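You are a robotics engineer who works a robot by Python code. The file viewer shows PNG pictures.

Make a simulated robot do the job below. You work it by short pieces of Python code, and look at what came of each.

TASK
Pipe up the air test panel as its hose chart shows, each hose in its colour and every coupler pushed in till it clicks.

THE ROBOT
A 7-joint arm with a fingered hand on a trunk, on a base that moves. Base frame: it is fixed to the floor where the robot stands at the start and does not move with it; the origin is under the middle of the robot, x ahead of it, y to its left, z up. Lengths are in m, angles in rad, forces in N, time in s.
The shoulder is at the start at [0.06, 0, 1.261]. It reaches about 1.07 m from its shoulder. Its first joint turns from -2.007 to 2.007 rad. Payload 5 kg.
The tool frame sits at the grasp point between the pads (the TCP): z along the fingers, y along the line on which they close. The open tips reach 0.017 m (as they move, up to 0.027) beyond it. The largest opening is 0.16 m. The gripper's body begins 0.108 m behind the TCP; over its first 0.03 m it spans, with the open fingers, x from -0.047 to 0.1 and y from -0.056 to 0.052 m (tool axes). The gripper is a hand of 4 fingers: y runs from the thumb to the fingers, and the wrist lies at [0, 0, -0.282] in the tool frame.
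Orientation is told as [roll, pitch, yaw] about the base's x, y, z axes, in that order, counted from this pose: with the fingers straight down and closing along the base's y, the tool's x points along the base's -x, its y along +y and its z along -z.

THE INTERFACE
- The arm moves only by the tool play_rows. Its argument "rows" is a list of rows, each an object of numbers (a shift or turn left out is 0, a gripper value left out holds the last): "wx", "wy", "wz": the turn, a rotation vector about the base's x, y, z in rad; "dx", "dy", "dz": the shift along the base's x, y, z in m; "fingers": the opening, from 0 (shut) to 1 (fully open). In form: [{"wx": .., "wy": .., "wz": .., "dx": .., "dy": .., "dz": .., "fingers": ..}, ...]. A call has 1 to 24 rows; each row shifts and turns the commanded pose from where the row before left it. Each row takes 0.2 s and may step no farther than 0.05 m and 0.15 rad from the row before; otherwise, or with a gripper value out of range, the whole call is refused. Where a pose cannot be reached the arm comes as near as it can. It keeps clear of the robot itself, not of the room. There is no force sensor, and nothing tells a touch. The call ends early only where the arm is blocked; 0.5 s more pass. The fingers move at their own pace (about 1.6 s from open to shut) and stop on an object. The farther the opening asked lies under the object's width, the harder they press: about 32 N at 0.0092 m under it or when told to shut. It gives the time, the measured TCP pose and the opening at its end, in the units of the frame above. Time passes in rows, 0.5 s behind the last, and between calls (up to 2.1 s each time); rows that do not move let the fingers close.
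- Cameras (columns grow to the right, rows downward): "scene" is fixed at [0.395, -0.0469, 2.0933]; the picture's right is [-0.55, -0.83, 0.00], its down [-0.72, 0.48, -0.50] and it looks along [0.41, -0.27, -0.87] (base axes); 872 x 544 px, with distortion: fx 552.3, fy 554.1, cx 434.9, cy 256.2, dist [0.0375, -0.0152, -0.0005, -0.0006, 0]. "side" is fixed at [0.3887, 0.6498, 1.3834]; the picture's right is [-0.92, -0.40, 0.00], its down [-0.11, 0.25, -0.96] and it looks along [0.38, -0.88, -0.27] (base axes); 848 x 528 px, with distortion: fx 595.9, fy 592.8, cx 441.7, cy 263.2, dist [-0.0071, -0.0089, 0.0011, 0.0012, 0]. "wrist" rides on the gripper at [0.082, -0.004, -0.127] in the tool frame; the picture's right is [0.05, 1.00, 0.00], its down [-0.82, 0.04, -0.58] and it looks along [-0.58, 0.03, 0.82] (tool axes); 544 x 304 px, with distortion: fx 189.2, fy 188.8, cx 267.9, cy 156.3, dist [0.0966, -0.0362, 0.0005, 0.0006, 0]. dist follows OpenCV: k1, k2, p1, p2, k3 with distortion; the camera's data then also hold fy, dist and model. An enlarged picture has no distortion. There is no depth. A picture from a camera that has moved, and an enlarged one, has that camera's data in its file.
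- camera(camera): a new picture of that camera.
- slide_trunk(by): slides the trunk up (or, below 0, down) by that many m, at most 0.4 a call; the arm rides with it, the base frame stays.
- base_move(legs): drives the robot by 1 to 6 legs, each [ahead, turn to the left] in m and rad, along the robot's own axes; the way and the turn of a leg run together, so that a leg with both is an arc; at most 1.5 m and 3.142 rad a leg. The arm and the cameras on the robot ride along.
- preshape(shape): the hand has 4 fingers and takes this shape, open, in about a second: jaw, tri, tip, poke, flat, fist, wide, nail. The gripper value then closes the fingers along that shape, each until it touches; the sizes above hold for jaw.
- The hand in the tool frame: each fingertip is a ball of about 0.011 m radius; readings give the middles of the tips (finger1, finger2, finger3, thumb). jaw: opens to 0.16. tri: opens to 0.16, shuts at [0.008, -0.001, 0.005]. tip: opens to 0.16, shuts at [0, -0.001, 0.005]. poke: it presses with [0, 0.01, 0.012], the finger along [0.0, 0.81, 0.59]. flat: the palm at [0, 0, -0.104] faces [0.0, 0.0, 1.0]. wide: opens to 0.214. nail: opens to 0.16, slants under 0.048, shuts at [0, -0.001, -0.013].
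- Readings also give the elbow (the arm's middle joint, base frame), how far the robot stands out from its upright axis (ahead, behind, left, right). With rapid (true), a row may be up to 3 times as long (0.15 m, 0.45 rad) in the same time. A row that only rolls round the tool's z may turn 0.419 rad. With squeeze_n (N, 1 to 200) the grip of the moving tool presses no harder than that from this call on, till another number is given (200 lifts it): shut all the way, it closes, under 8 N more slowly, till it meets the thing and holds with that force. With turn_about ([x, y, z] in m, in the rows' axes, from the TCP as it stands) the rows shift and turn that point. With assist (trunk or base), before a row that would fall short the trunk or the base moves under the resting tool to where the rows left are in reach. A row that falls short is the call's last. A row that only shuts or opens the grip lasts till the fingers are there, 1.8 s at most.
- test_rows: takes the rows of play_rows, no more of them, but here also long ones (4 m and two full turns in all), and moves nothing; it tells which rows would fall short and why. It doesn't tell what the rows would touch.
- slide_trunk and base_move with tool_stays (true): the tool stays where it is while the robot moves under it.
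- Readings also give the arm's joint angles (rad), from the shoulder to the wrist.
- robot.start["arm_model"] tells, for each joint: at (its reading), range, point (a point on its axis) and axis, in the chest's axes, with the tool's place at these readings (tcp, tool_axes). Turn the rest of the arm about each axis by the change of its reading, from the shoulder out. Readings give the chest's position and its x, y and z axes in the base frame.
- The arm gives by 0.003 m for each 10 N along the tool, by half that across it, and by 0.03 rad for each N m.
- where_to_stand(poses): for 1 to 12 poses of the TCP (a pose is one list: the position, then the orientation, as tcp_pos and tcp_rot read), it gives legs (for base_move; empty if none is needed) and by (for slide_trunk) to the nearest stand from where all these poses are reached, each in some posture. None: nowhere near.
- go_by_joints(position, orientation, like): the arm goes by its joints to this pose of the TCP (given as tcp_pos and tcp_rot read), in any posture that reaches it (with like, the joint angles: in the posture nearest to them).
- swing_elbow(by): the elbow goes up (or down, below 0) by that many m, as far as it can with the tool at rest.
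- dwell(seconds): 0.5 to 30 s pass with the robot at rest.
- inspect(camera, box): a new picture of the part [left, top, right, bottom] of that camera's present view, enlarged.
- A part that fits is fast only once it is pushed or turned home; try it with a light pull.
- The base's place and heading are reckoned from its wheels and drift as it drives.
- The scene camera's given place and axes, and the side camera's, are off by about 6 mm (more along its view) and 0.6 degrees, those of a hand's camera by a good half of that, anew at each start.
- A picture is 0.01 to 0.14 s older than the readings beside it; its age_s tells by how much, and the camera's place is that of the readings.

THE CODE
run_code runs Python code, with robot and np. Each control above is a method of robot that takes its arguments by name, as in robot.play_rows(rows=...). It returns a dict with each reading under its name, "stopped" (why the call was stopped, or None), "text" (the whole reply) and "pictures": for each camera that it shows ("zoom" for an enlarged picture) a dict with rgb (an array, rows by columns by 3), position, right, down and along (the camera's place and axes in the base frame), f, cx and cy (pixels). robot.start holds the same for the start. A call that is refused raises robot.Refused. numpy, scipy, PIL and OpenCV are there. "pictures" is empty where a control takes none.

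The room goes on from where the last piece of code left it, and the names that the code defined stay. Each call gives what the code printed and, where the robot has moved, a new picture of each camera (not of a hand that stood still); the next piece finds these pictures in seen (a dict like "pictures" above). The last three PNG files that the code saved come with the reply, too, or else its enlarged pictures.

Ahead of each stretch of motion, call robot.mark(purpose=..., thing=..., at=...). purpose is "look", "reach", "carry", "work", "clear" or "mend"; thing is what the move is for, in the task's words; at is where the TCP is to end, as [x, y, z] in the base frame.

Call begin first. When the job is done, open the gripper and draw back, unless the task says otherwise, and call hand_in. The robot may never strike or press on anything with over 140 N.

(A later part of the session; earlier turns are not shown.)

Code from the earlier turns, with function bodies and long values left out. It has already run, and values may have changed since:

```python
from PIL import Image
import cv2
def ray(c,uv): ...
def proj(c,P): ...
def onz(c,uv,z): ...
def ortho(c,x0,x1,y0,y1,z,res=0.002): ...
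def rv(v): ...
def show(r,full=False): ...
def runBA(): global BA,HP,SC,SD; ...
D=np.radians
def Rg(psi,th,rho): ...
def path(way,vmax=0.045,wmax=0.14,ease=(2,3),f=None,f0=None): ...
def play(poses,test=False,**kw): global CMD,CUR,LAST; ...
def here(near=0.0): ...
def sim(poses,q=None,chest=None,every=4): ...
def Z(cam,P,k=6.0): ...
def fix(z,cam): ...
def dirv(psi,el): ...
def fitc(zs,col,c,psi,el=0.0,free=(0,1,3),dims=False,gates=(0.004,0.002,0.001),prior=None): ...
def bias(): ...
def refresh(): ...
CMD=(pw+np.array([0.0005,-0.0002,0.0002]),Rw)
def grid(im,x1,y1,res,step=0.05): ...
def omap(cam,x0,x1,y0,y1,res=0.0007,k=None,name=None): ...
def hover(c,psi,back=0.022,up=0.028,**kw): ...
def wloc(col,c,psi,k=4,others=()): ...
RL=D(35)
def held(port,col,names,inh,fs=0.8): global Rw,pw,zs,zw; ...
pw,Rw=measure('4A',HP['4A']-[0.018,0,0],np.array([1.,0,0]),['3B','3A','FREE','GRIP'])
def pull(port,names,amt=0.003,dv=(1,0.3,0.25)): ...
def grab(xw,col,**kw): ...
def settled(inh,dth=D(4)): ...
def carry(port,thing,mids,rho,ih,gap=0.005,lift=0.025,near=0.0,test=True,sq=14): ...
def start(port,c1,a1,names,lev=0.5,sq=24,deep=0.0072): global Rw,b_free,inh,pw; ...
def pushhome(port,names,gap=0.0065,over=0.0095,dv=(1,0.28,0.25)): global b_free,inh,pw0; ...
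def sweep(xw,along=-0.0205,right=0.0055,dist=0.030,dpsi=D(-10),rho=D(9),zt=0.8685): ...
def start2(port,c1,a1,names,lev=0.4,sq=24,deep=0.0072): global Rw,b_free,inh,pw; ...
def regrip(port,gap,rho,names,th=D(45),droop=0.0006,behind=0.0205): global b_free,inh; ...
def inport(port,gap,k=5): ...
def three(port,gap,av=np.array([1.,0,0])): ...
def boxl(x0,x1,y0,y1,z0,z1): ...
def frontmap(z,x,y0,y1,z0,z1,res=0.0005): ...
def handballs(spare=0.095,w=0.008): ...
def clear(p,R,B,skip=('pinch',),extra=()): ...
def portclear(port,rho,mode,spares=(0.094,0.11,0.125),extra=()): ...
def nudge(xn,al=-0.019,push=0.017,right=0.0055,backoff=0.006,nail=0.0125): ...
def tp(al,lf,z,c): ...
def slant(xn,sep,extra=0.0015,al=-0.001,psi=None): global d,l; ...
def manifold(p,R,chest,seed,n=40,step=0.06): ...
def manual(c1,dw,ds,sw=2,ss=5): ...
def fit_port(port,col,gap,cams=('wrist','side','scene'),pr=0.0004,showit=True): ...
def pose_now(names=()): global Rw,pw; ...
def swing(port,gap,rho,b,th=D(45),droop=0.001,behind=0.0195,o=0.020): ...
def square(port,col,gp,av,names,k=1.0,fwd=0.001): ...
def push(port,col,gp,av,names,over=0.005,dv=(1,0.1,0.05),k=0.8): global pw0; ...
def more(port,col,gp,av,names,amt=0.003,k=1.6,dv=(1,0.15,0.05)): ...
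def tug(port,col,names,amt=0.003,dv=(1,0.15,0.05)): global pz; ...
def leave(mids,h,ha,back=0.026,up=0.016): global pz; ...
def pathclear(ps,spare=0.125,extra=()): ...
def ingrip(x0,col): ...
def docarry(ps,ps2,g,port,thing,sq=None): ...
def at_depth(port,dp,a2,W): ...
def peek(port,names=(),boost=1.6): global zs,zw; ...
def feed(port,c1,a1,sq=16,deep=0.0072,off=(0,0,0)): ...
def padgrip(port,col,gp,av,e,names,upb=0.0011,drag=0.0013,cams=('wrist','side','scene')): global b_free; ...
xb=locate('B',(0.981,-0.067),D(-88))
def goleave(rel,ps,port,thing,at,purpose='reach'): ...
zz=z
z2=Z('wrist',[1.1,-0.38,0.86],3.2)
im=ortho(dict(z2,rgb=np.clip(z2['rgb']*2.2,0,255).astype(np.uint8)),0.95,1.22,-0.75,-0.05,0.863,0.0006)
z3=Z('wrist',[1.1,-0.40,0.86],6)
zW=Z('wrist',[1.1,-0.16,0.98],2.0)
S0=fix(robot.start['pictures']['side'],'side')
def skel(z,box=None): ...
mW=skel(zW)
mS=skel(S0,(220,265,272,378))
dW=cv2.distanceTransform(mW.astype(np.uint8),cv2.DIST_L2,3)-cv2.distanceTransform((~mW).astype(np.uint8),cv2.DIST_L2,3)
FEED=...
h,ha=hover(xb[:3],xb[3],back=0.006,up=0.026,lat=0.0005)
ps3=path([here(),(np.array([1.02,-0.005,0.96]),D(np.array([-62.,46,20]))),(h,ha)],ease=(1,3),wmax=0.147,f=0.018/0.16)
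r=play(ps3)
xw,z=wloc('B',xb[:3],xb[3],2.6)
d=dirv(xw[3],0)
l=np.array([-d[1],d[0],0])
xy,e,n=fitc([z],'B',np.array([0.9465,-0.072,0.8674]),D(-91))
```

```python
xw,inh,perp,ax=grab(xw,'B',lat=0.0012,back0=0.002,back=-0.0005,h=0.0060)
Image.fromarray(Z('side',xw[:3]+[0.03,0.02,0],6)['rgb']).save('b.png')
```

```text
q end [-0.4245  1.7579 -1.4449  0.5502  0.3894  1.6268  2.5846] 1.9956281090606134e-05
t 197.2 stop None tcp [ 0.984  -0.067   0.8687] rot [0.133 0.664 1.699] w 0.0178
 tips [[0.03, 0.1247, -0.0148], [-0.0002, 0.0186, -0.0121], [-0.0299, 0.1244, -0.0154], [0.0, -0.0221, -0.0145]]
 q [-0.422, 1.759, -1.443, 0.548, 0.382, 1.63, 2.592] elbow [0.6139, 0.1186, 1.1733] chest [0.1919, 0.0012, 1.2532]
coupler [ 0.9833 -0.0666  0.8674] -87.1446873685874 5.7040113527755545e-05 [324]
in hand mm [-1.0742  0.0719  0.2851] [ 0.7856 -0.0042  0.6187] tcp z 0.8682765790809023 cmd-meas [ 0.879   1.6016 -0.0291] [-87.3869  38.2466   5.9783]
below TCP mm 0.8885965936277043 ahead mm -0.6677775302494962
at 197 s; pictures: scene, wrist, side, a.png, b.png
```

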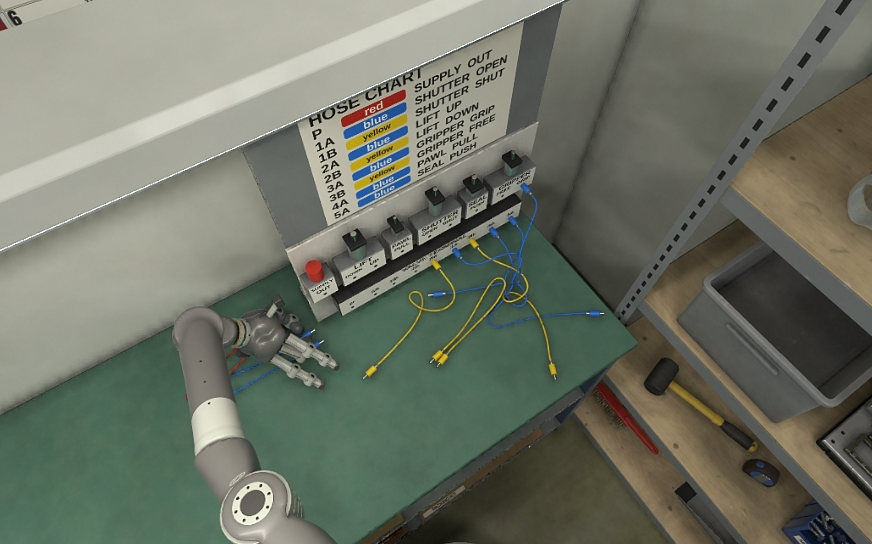

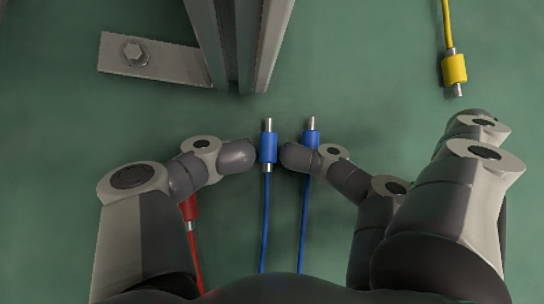

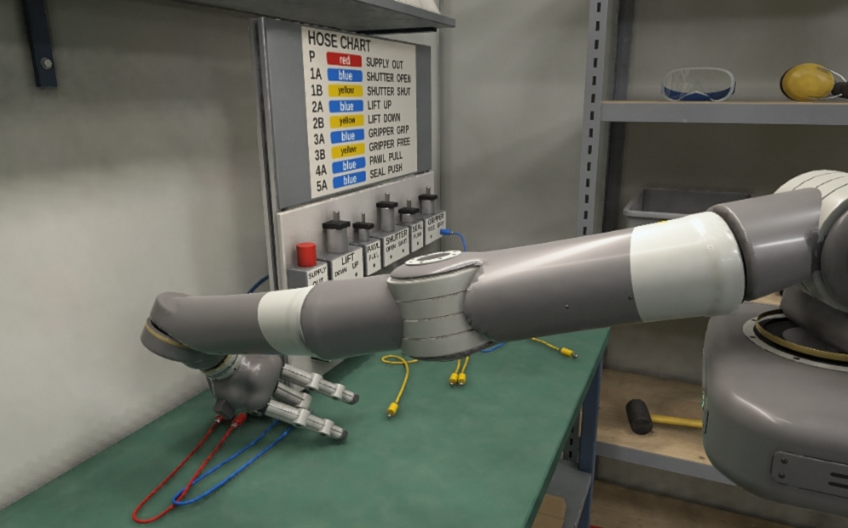

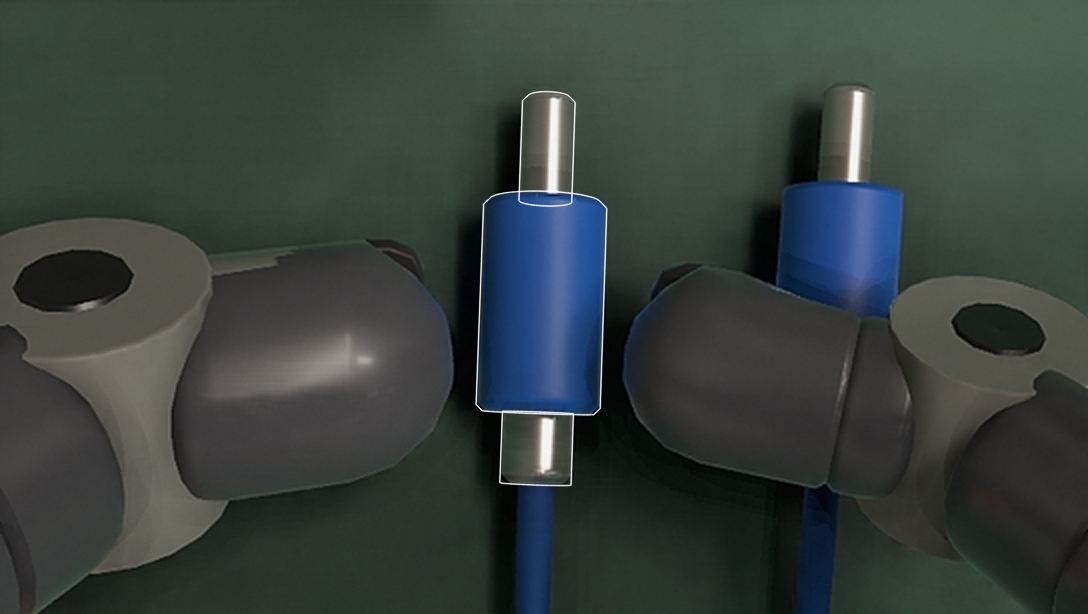

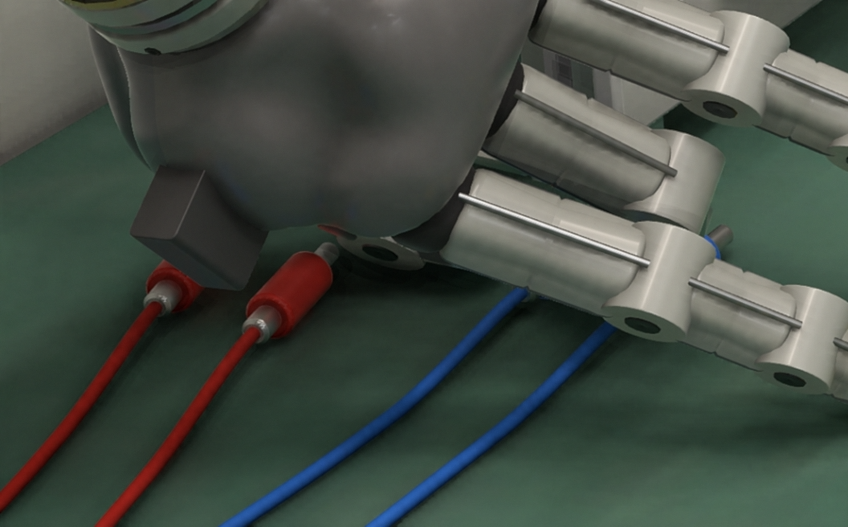

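```python
p1=CMD[0]+[0,0,-0.0019]
r=play([(p1,CMD[1],None),(p1,CMD[1],0.0)],squeeze_n=6);show(r)
inh=ingrip(xw,'B')
ps,ps2,g=carry('2A','',[([0.90,-0.07,0.94],[-72,38,14]),([0.85,-0.22,0.96],[-32,36,27])],RL,inh,near=D(-87),lift=0.03)
q=sim(ps+ps2,every=4);print(pathclear((ps+ps2)[3:-5],0.11))
```

```text
t 198.7 stop None tcp [ 0.9821 -0.0661  0.8657] rot [0.137 0.661 1.703] w 0.0063
 tips [[0.0295, 0.1157, -0.0078], [0.0, 0.0136, -0.0121], [-0.0303, 0.119, -0.011], [-0.0002, -0.0168, -0.0145]]
 q [-0.415, 1.761, -1.443, 0.536, 0.379, 1.637, 2.592] elbow [0.6115, 0.1217, 1.1747] chest [0.1917, 0.0011, 1.2532]
in hand [ 1.4226 -1.6306 -1.2061] [0.7863 0.     0.6178]
14 5
0 [-0.44  1.74 -1.44  0.57  0.38  1.63  2.57] 0.0 elbow [0.61 0.13 1.18] wrist [1.   0.11 1.1 ]
4 [-0.86  1.57 -1.33  1.39  0.5   1.2   2.09] 0.0 elbow [0.53 0.27 1.25] wrist [0.88 0.11 1.16]
8 [-0.77  1.26 -1.09  1.85  0.79  0.38  1.41] 0.0 elbow [0.55 0.23 1.36] wrist [ 0.78 -0.02  1.16]
12 [ 0.08  0.88 -0.38  1.89  0.37 -0.38  1.02] 0.0 elbow [ 0.57 -0.04  1.47] wrist [ 0.72 -0.2   1.14]
16 [ 0.16  0.93 -0.33  1.75  0.27 -0.33  1.  ] 0.0 elbow [ 0.58 -0.06  1.45] wrist [ 0.75 -0.22  1.14]
18 [ 0.15  0.94 -0.34  1.72  0.27 -0.31  0.99] 0.0 elbow [ 0.58 -0.06  1.45] wrist [ 0.76 -0.22  1.14]
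(np.float64(34.0), 3, ('cam', 'sup'))
at 199 s; pictures: scene, wrist, side, a.png
```

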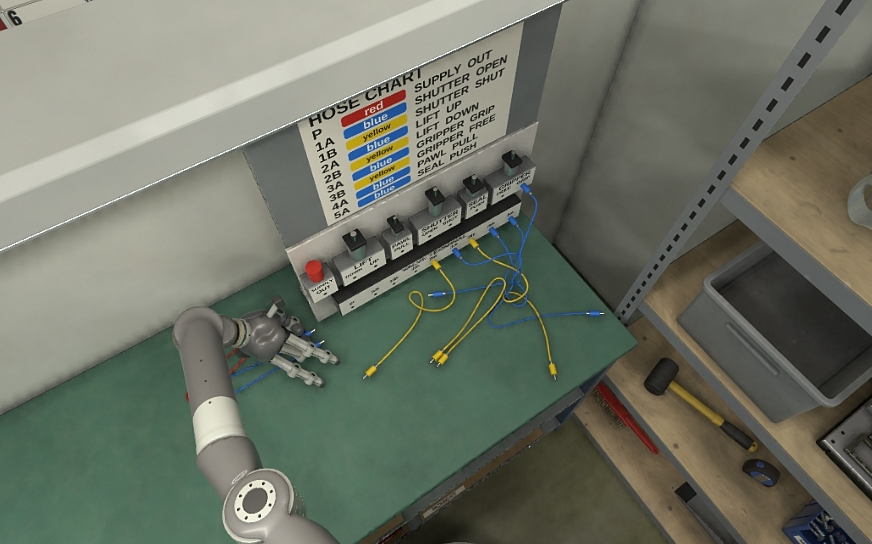

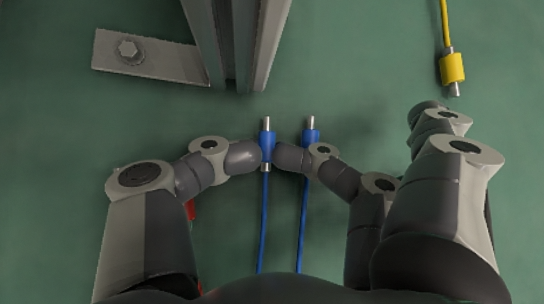

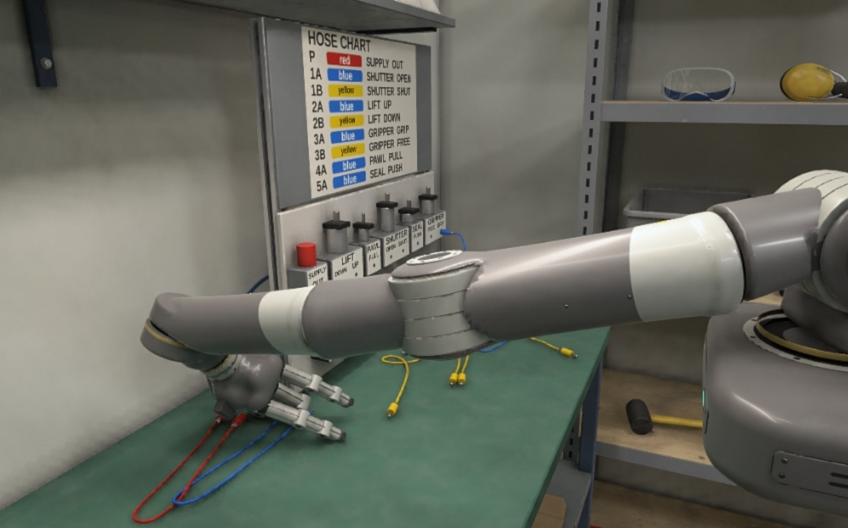

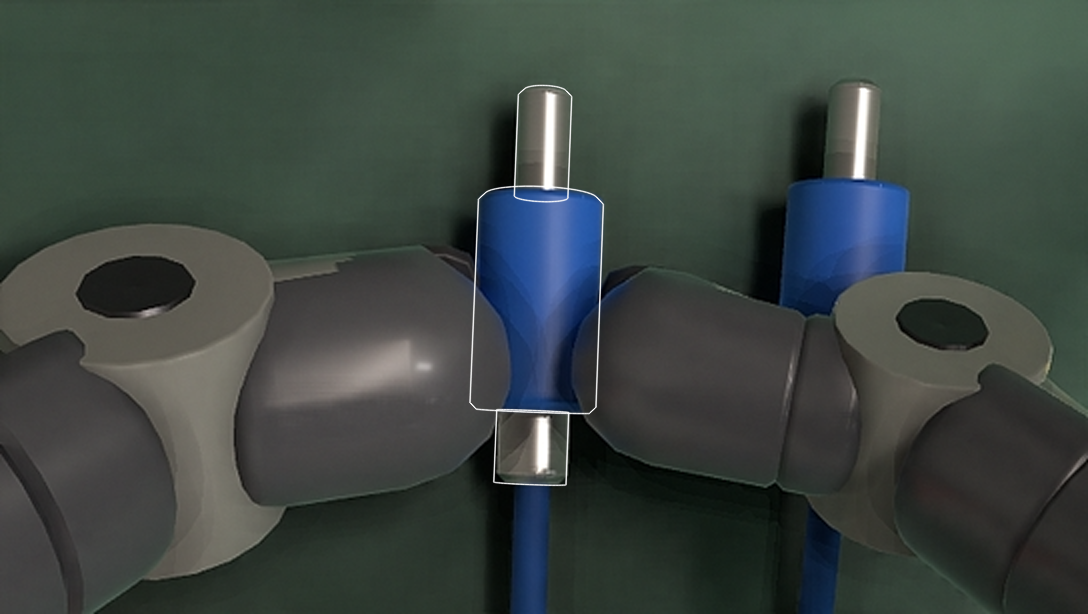

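```python
ps,ps2,g=carry('2A','',[([0.88,-0.065,0.935],[-75,38,12]),([0.82,-0.20,0.955],[-40,36,25])],RL,inh,near=D(-87),lift=0.03)
print(len(ps),[np.round(p[0],2).tolist() for p in ps])
robot.mark(purpose='carry',thing='left blue hose coupler to port 2A',at=(g+[0.011,0,0]).tolist())
r=play(ps[:10]);show(r);refresh()
omap('scene',0.7,1.18,-0.4,0.3,0.0007,name='a.png');
```

```text
15 5
15 [[0.98, -0.06, 0.88], [0.98, -0.06, 0.9], [0.96, -0.06, 0.91], [0.92, -0.06, 0.93], [0.88, -0.07, 0.94], [0.85, -0.09, 0.94], [0.84, -0.12, 0.95], [0.83, -0.15, 0.95], [0.82, -0.19, 0.95], [0.82, -0.22, 0.95], [0.83, -0.25, 0.95], [0.83, -0.28, 0.95], [0.85, -0.31, 0.95], [0.87, -0.34, 0.95], [0.88, -0.36, 0.95]]
t 201.7 stop None tcp [ 0.8199 -0.2183  0.9549] rot [0.549 0.554 2.827] w 0.0048
 tips [[0.03, 0.0955, 0.0039], [0.0, 0.0136, -0.0121], [-0.0298, 0.096, 0.0042], [0.0004, -0.0158, -0.0137]]
 q [-0.747, 1.185, -1.058, 1.955, 0.881, 0.276, 1.293] elbow [0.5435, 0.225, 1.373] chest [0.1923, 0.0007, 1.2445]
at 202 s; pictures: scene, wrist, side, a.png
```

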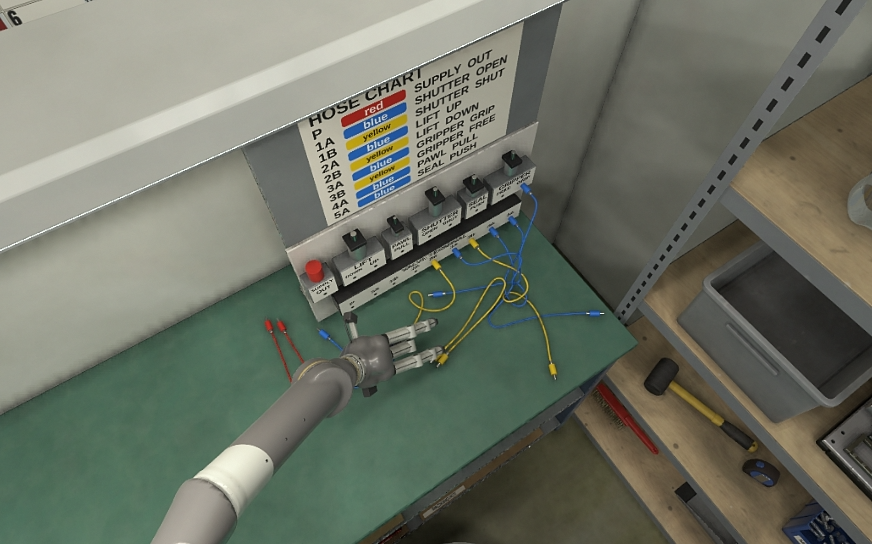

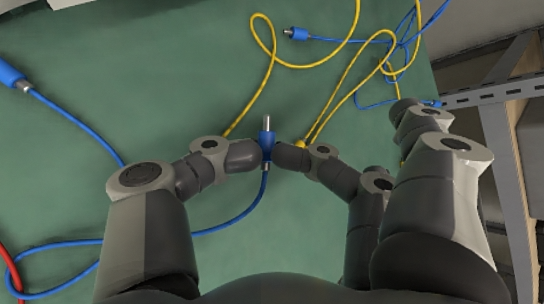

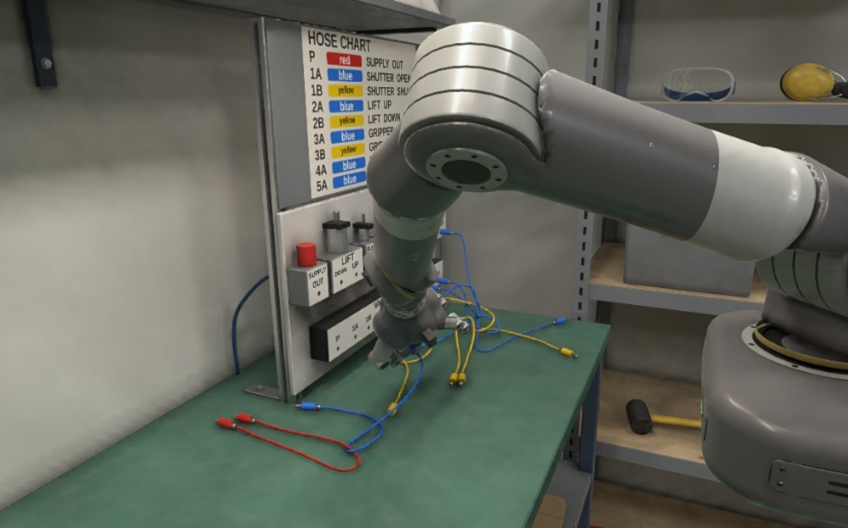

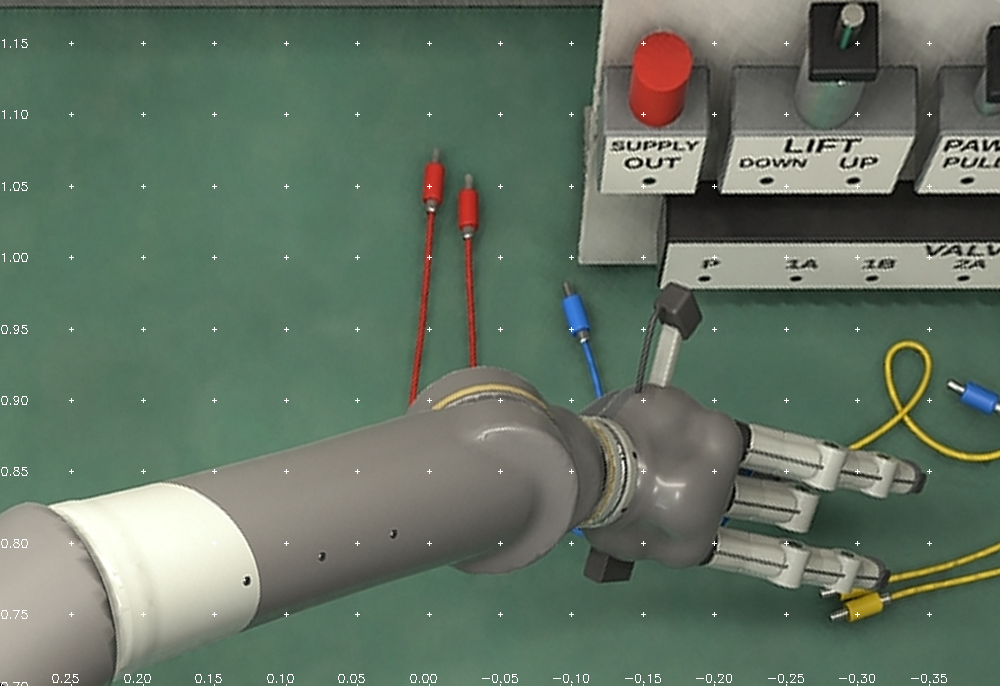

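```python
sim(ps[10:]+ps2,every=2)
docarry(ps[10:],ps2,g,'2A','left blue hose coupler')
nm=['1A','1B','2A']
c1,a1=held('2A','B',nm,inh)
```

```text
0 [-0.57  1.03 -0.89  1.98  0.89  0.02  1.12] 0.0 elbow [0.56 0.16 1.42] wrist [ 0.73 -0.07  1.16]
2 [-0.1   0.85 -0.5   1.96  0.6  -0.32  1.  ] 0.0 elbow [0.57 0.01 1.47] wrist [ 0.72 -0.15  1.15]
4 [ 0.2   0.86 -0.3   1.86  0.27 -0.39  0.97] 0.0 elbow [ 0.56 -0.07  1.47] wrist [ 0.72 -0.22  1.14]
6 [ 0.18  0.89 -0.31  1.79  0.29 -0.34  0.96] 0.0 elbow [ 0.57 -0.07  1.46] wrist [ 0.74 -0.22  1.14]
8 [ 0.16  0.92 -0.33  1.74  0.29 -0.3   0.95] 0.0001 elbow [ 0.58 -0.07  1.45] wrist [ 0.76 -0.22  1.14]
9 [ 0.16  0.92 -0.33  1.73  0.3  -0.3   0.95] 0.0 elbow [ 0.58 -0.06  1.45] wrist [ 0.76 -0.22  1.14]
t 205.5 stop None tcp [ 0.9174 -0.3564  0.943 ] rot [ 0.703  0.474 -2.76 ] w 0.0049
 tips [[0.03, 0.11, -0.0044], [0.0001, 0.0118, -0.0113], [-0.0299, 0.1105, -0.0042], [0.0, -0.0176, -0.0141]]
 q [0.089, 0.949, -0.428, 1.735, 0.103, -0.297, 1.201] elbow [0.5845, -0.044, 1.4399] chest [0.1923, -0.0011, 1.2446]
1A [  5.3 -18.1] | 1B [ 10.6 -10.7] | 2A [ 9.7 -6.5] | 
tip-hole mm [-6.9601 -0.9073 -1.6641] axis [0.9965 0.0326 0.077 ] in hand [ 0.0571 -1.7346  0.4043] [0.8689 0.0299 0.4941] cmd-meas [1.8877 1.2939 2.7772] pnp 1.3
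at 206 s; pictures: scene, wrist, side, a.png
```

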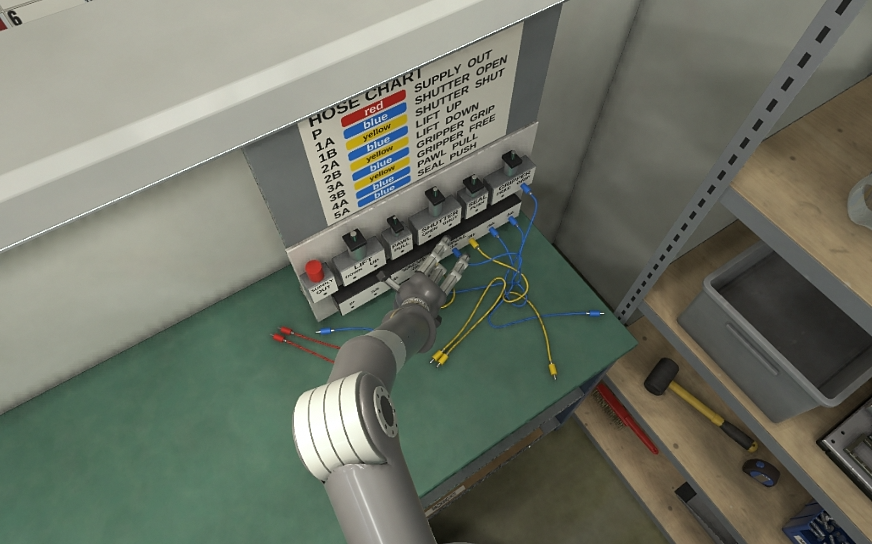

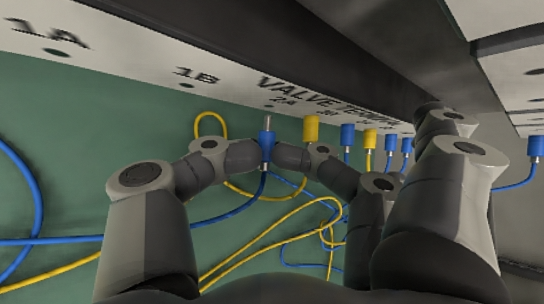

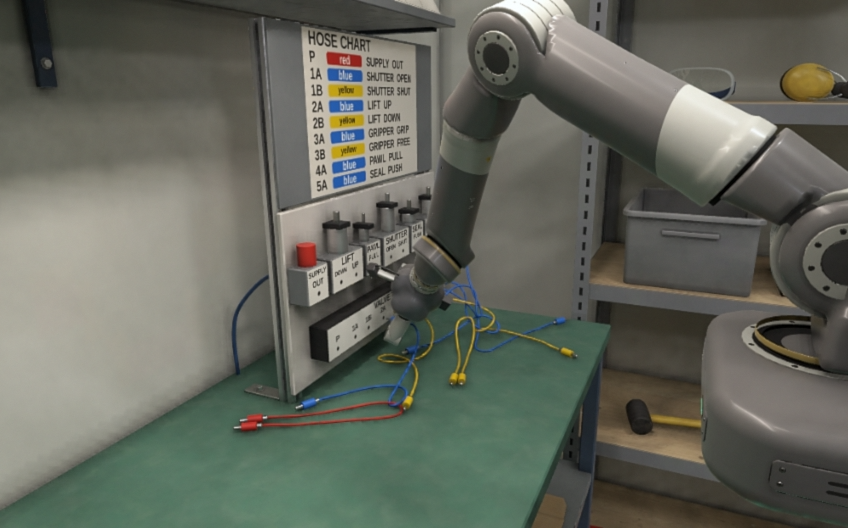

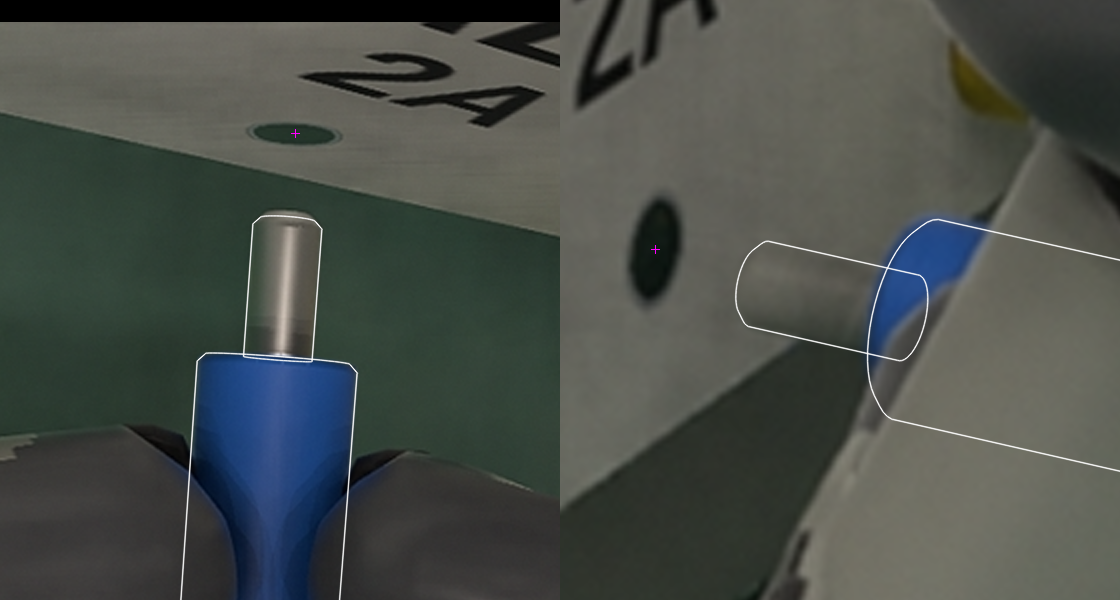

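```python
def tomouth(port,c1,a1,names,gap=0.0013,dth=0.0):
    global inh
    inh=(Rw.T@(c1-pw),Rw.T@a1);b=CMD[0]-pw;tip=c1+a1*0.024
    W=rv(-dth*Rw[:,1]*np.sign(np.cross(Rw[:,1],[1,0,0])[2]+1e-9)) if dth else np.eye(3);a2=W@a1
    P=HP[port]+[0.001,0,0]+a2*(-gap-0.001)+W@(pw-tip)+b;R_=W@CMD[1]
    robot.mark(purpose='work',thing='hose coupler into port '+port,at=(P+[0.008,0,0]).tolist())
    r=play([(CMD[0]*0.35+P*0.65-[0.001,0,0],R_,None),(P,R_,None)]);show(r);print(np.degrees(here()[1]))
    return peek(port,names)
nm=['1A','1B']
c1,a1=tomouth('2A',c1,a1,nm)
```

```text
t 206.5 stop None tcp [ 0.9231 -0.3554  0.944 ] rot [ 0.703  0.474 -2.76 ] w 0.0049
 tips [[0.03, 0.11, -0.0044], [0.0004, 0.0122, -0.0104], [-0.0299, 0.1105, -0.0042], [0.0, -0.0176, -0.0141]]
 q [0.086, 0.955, -0.428, 1.716, 0.105, -0.279, 1.197] elbow [0.5845, -0.0459, 1.4381] chest [0.1924, -0.0009, 1.2446]
[ 0.8393 33.6765 34.9971]
1A [ 2.7 -8.2] | 1B [ 5.1 -5. ] | 
cmd-meas [1.8163 1.2853 3.0898]
tip-hole mm [-1.2193 -0.0858 -0.4751] axis [0.9965 0.0318 0.0776]
at 207 s; pictures: scene, wrist, side, a.png
```

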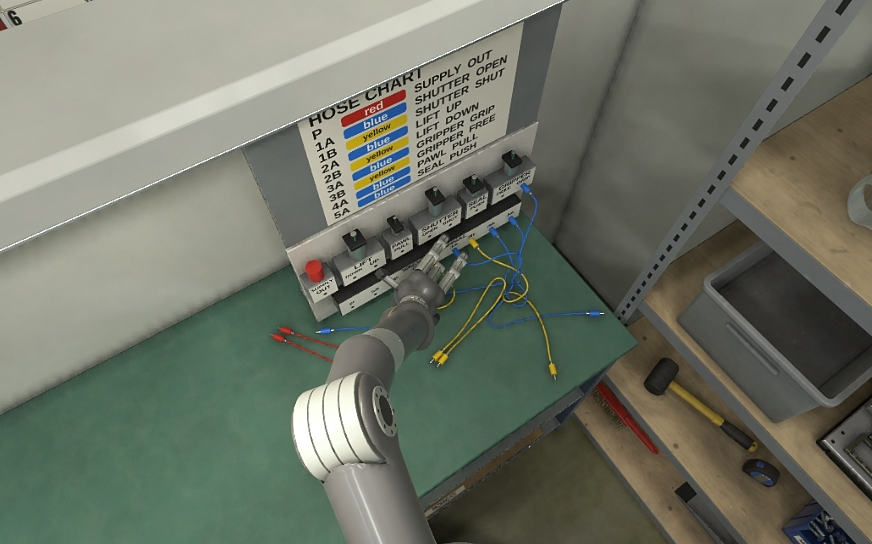

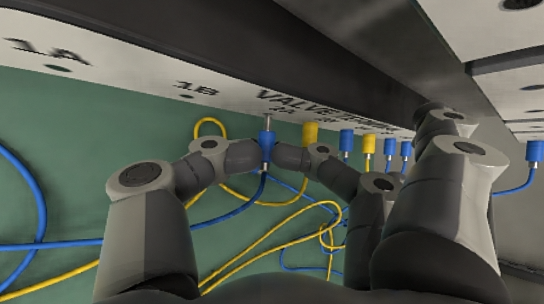

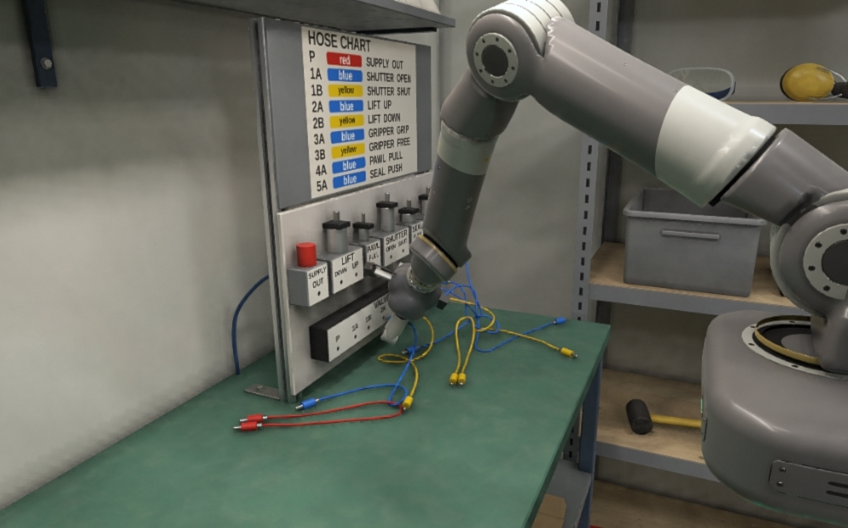

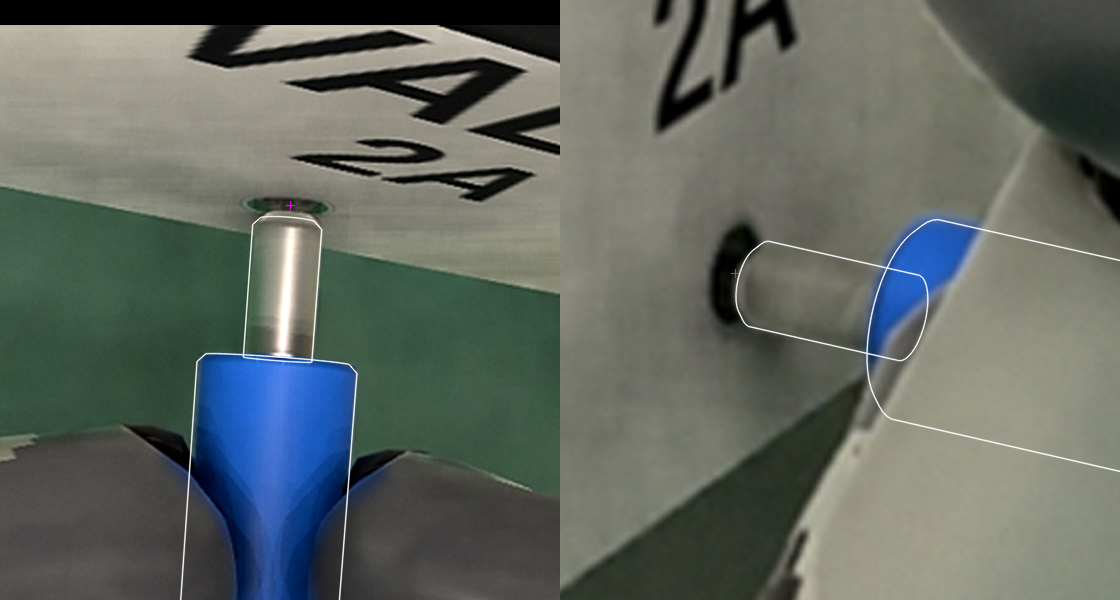

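```python
def feed(port,c1,a1,sq=24,deep=0.0078,off=(0,0,0),dth=D(1.5),k=1.1):
    tip=c1+a1*0.024;arm=(tip-pw)@a1;p0,a0=here();R0c=CMD[1];R1=Rg(*(a0+[0,dth,0]))
    t1=HP[port]+[0.001,0,0]+a1*0.0011+np.array(off);p1=p0+(t1-tip)
    side=k*a1*(arm-0.001);side[0]=0
    p2=p1+side+[0.0004,0,0]
    r=play([(p1-a1*0.0018,R0c,None),(p1,R0c,None),(p2,R1,None)])
    r=play([(p2,R1,None),(p2+[0.0026,0,0],R1,None),(p2+[deep-0.0025,0.0002,0.0002],R1,None)],squeeze_n=sq);show(r)
feed('2A',c1,a1)
pose_now(nm);gp,av,e=fit_port('2A','B',0.0065,cams=('wrist','side'))
```

```text
t 209.4 stop None tcp [ 0.9308 -0.3547  0.9479] rot [ 0.706  0.489 -2.743] w 0.0045
 tips [[0.0298, 0.0963, 0.0042], [0.0008, 0.0122, -0.0123], [-0.0299, 0.0967, 0.0041], [-0.0001, -0.017, -0.0133]]
 q [0.106, 0.949, -0.403, 1.707, 0.093, -0.297, 1.197] elbow [0.5858, -0.0499, 1.4428] chest [0.1922, -0.0008, 1.2446]
1A [  4.  -11.7] | 1B [ 8.7 -7.1] | 
cmd-meas [3.4789 1.3433 2.4996]
gap 6.1 yaw 0.4 pitch -2.4 | pinch-axis up 11.0 y -1.0 | pinch-hole [-25.232    6.9362   9.6303] nuis [-0.2979  0.1412 -0.1971 -0.0576] [273, 38]
at 209 s; pictures: scene, wrist, side, a.png
```

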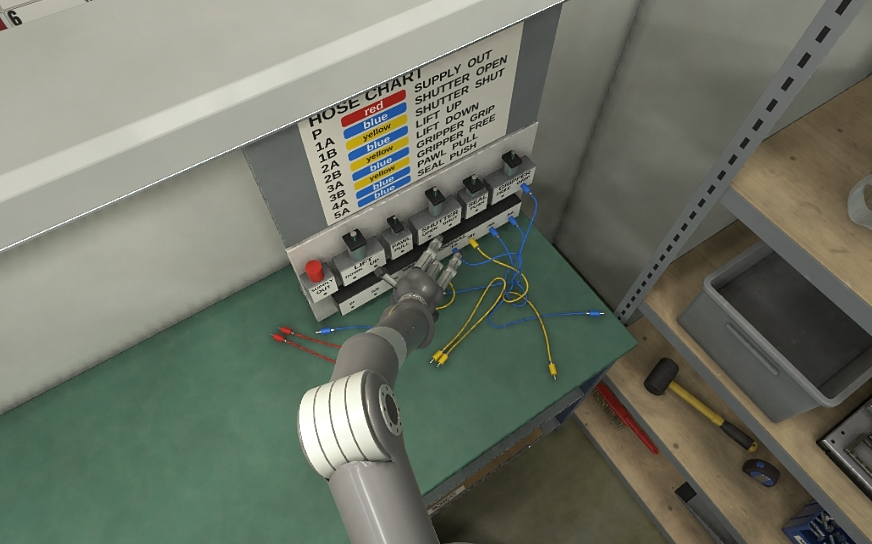

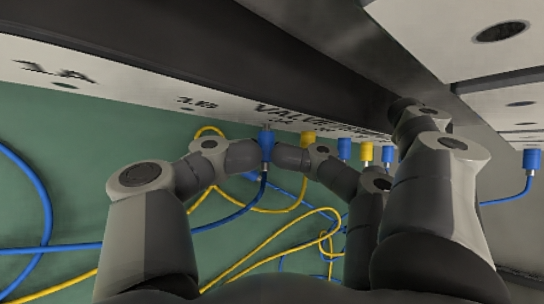

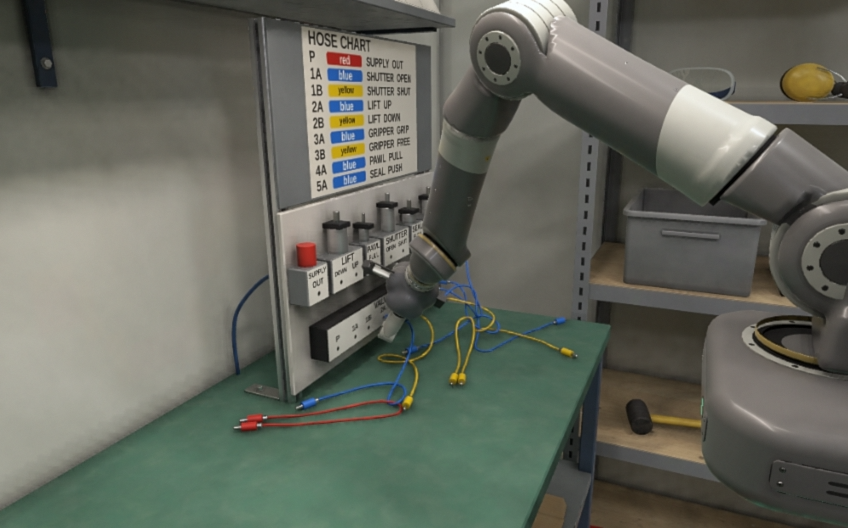

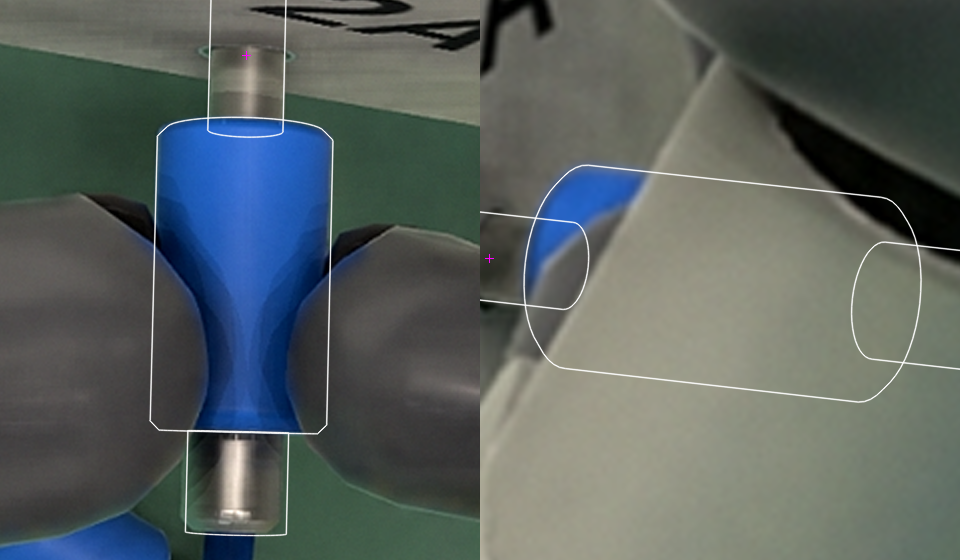

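```python
ps=swing('2A',0.0061,D(37),np.array([0.0014,0.001,0.0025])+0.0012*np.array([0,0.6,0.8]),droop=0.0008)
print([round(clear(p,R,handballs(0.115))[0]*1000) for p,R,f in ps])
r=play(ps);show(r)
pose_now(nm);gp,av,e=fit_port('2A','B',0.006)
```

```text
[-4, -2, 2, 5]
t 211.5 stop None tcp [ 0.9308 -0.3595  0.9386] rot [ 0.817  0.599 -2.606] w 0.0203
 tips [[0.0303, 0.1255, -0.0162], [0.0004, 0.0206, -0.0121], [-0.0301, 0.1228, -0.0129], [0.0002, -0.0234, -0.0136]]
 q [0.199, 0.983, -0.332, 1.765, 0.112, -0.616, 1.269] elbow [0.5857, -0.0809, 1.4287] chest [0.1922, -0.001, 1.2447]
1A [ 2.3 -3.6] | 1B [ 3.7 -1.6] | 
cmd-meas [2.5709 1.356  1.699 ]
gap 6.0 yaw -3.0 pitch 1.1 | pinch-axis up 0.2 y 1.6 | pinch-hole [-25.978    0.3824   0.603 ] nuis [-0.543   0.0859 -0.1096 -0.0507 -0.1282  0.1009] [441, 133, 70]
at 211 s; pictures: scene, wrist, side, a.png
```

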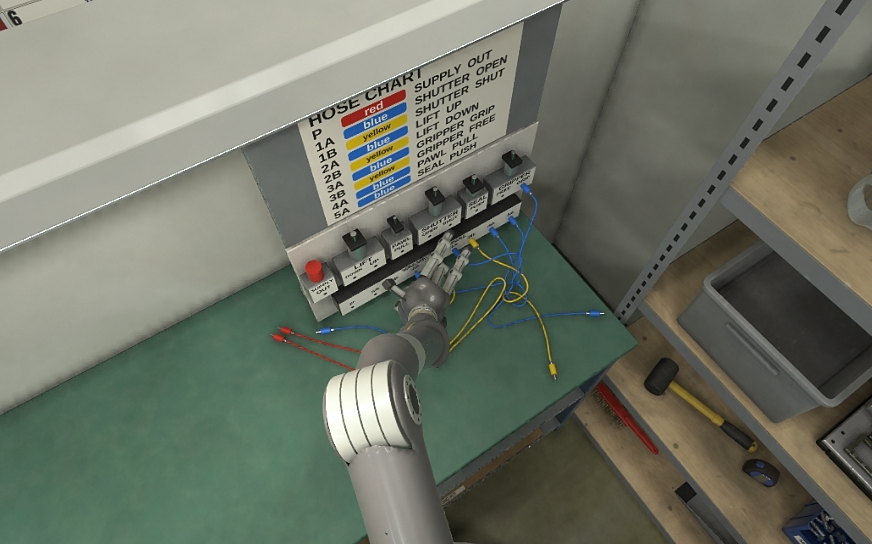

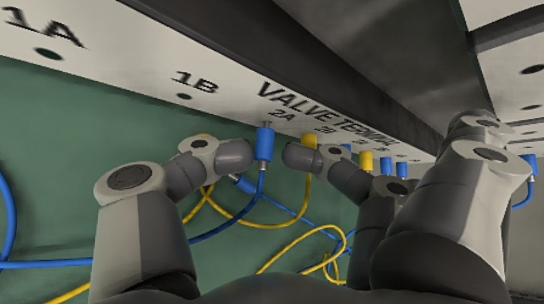

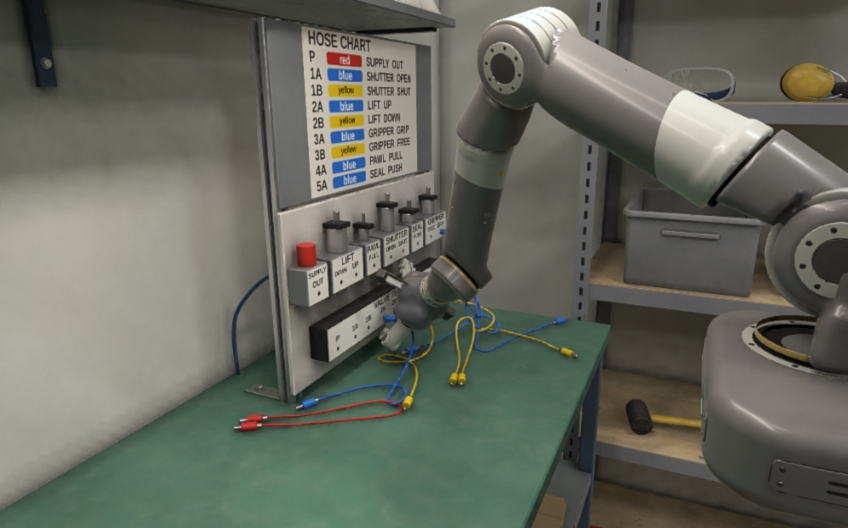

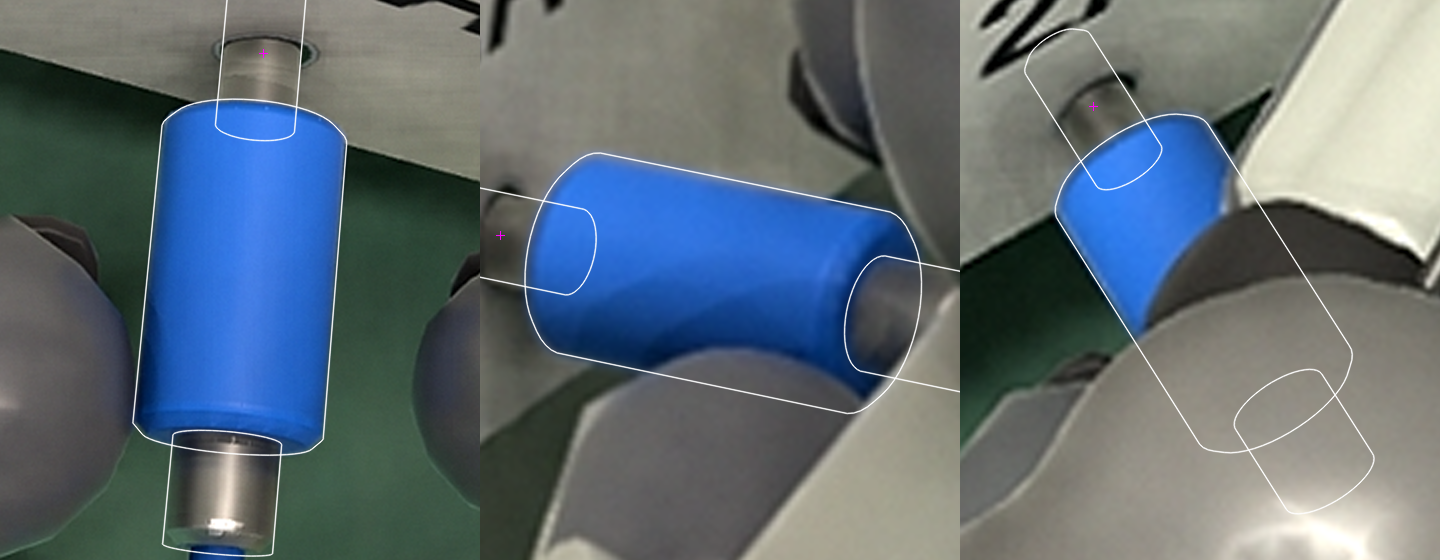

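```python
gp,av,e=padgrip('2A','B',gp,av,e,nm)
```

```text
t 213.2 stop None tcp [ 0.9316 -0.3599  0.9388] rot [ 0.817  0.603 -2.605] w 0.008
 tips [[0.03, 0.1077, -0.0013], [0.0001, 0.0127, -0.0128], [-0.0302, 0.1051, -0.0004], [-0.0001, -0.0173, -0.0157]]
 q [0.197, 0.986, -0.33, 1.761, 0.113, -0.616, 1.269] elbow [0.5855, -0.0786, 1.4282] chest [0.1921, -0.0009, 1.2447]
1A [  2.5 -14.5] | 1B [ 5.6 -9.7] | 
cmd-meas [2.6085 0.4283 0.771 ]
gap 6.3 yaw -1.0 pitch -2.7 | pinch-axis up 0.4 y -1.6 | pinch-hole [-26.2199   2.0241   0.8194] nuis [-0.1404  0.134  -0.193   0.0912 -0.1006  0.0192] [271, 103, 60]
at 213 s; pictures: scene, wrist, side, a.png
```

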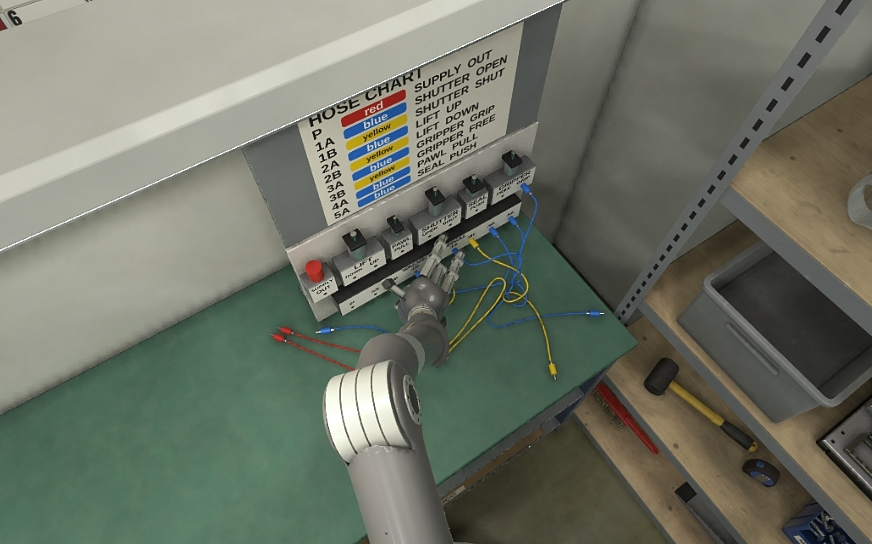

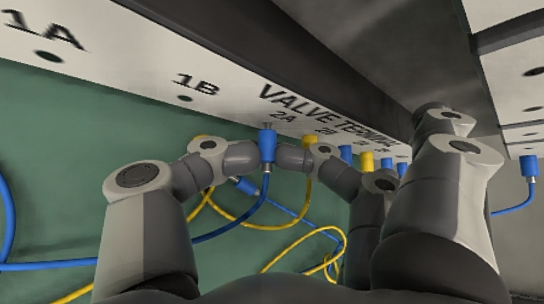

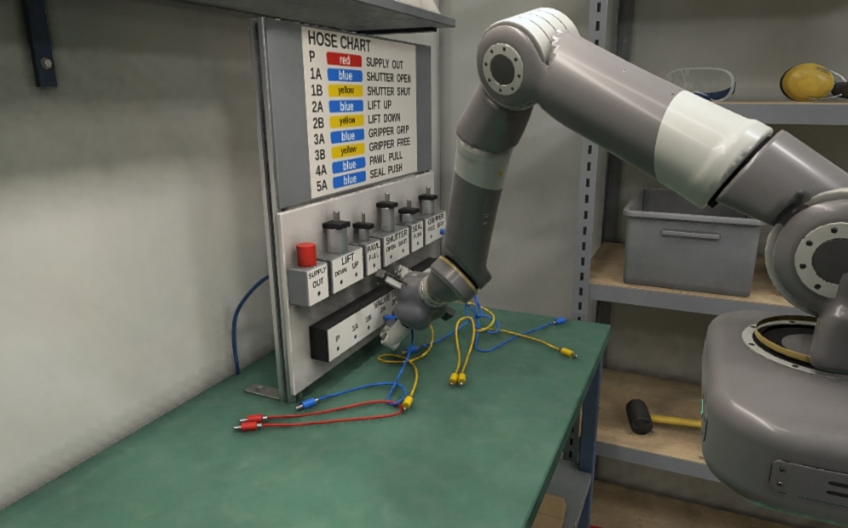

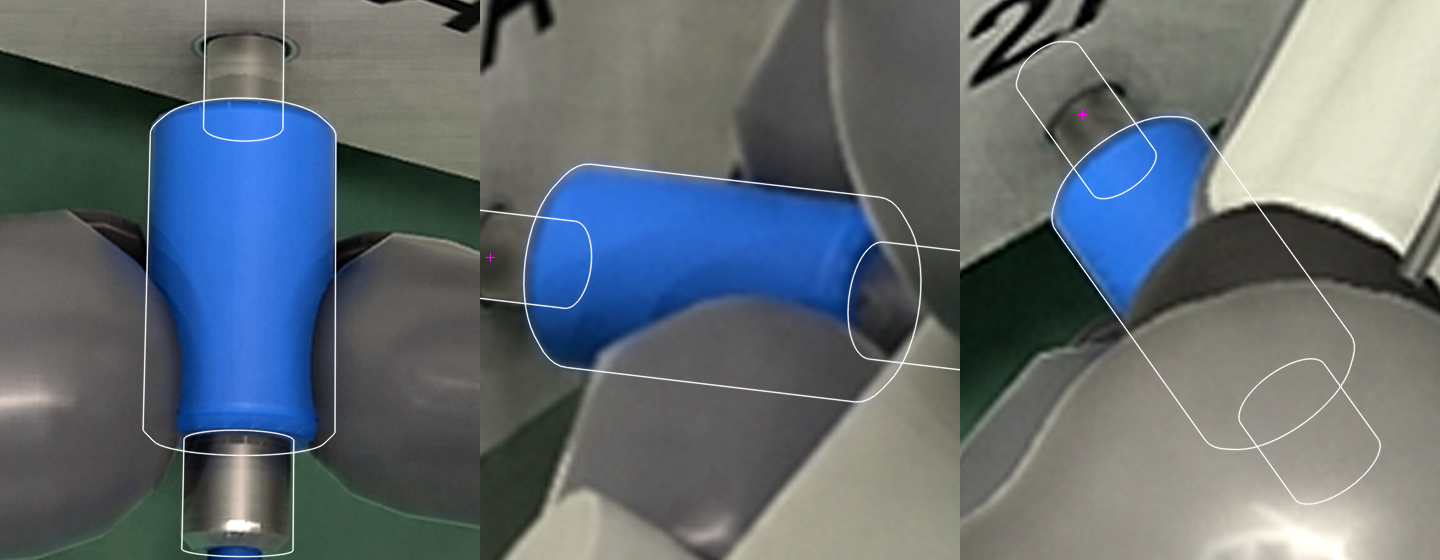

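```python
gp,av,e=push('2A','B',gp,av,nm,over=0.009,dv=(1,0.12,0.02),k=0.9)
if gp<0.0001: gp,av,e=tug('2A','B',nm)
```

```text
t 214.3 stop None tcp [ 0.9383 -0.361   0.9366] rot [ 0.812  0.602 -2.607] w 0.0091
 tips [[0.0304, 0.0941, 0.0034], [0.0001, 0.0127, -0.0128], [-0.0301, 0.1073, -0.0013], [-0.0001, -0.0163, -0.0162]]
 q [0.202, 1.0, -0.325, 1.728, 0.103, -0.59, 1.265] elbow [0.5872, -0.0813, 1.4226] chest [0.1897, 0.0005, 1.2452]
1A [ 3.3 -0.9] | 1B [7.9 2. ] | 
cmd-meas [9.018  3.2416 2.7972]
hand moved [ 7.9277 -1.524  -2.9394]
gap -0.4 yaw 1.5 pitch 1.1 | pinch-axis up -0.5 y -1.3 | pinch-hole [-18.4681   0.1669  -1.6301] nuis [-0.1499  0.1079 -0.1162 -0.0644 -0.1959  0.092 ] [281, 100, 58]
t 215.2 stop None tcp [ 0.9388 -0.3602  0.9357] rot [ 0.817  0.604 -2.596] w 0.0078
 tips [[0.0304, 0.0941, 0.0034], [0.0001, 0.0127, -0.0128], [-0.0301, 0.1073, -0.0013], [-0.0001, -0.0163, -0.0162]]
 q [0.195, 1.0, -0.34, 1.74, 0.086, -0.613, 1.299] elbow [0.5885, -0.0769, 1.4213] chest [0.192, 0.0001, 1.2455]
1A [ 1.1 -5.4] | 1B [-1.6 -4.5] | 
cmd-meas [-2.6016 -0.302   0.2368]
gap -0.3 yaw 0.6 pitch 0.8 | pinch-axis up 0.1 y -1.4 | pinch-hole [-19.9606   0.9472  -1.0762] nuis [-0.2585  0.1136 -0.176  -0.0908 -0.0449  0.0269] [276, 109, 64]
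at 215 s; pictures: scene, wrist, side, a.png
```

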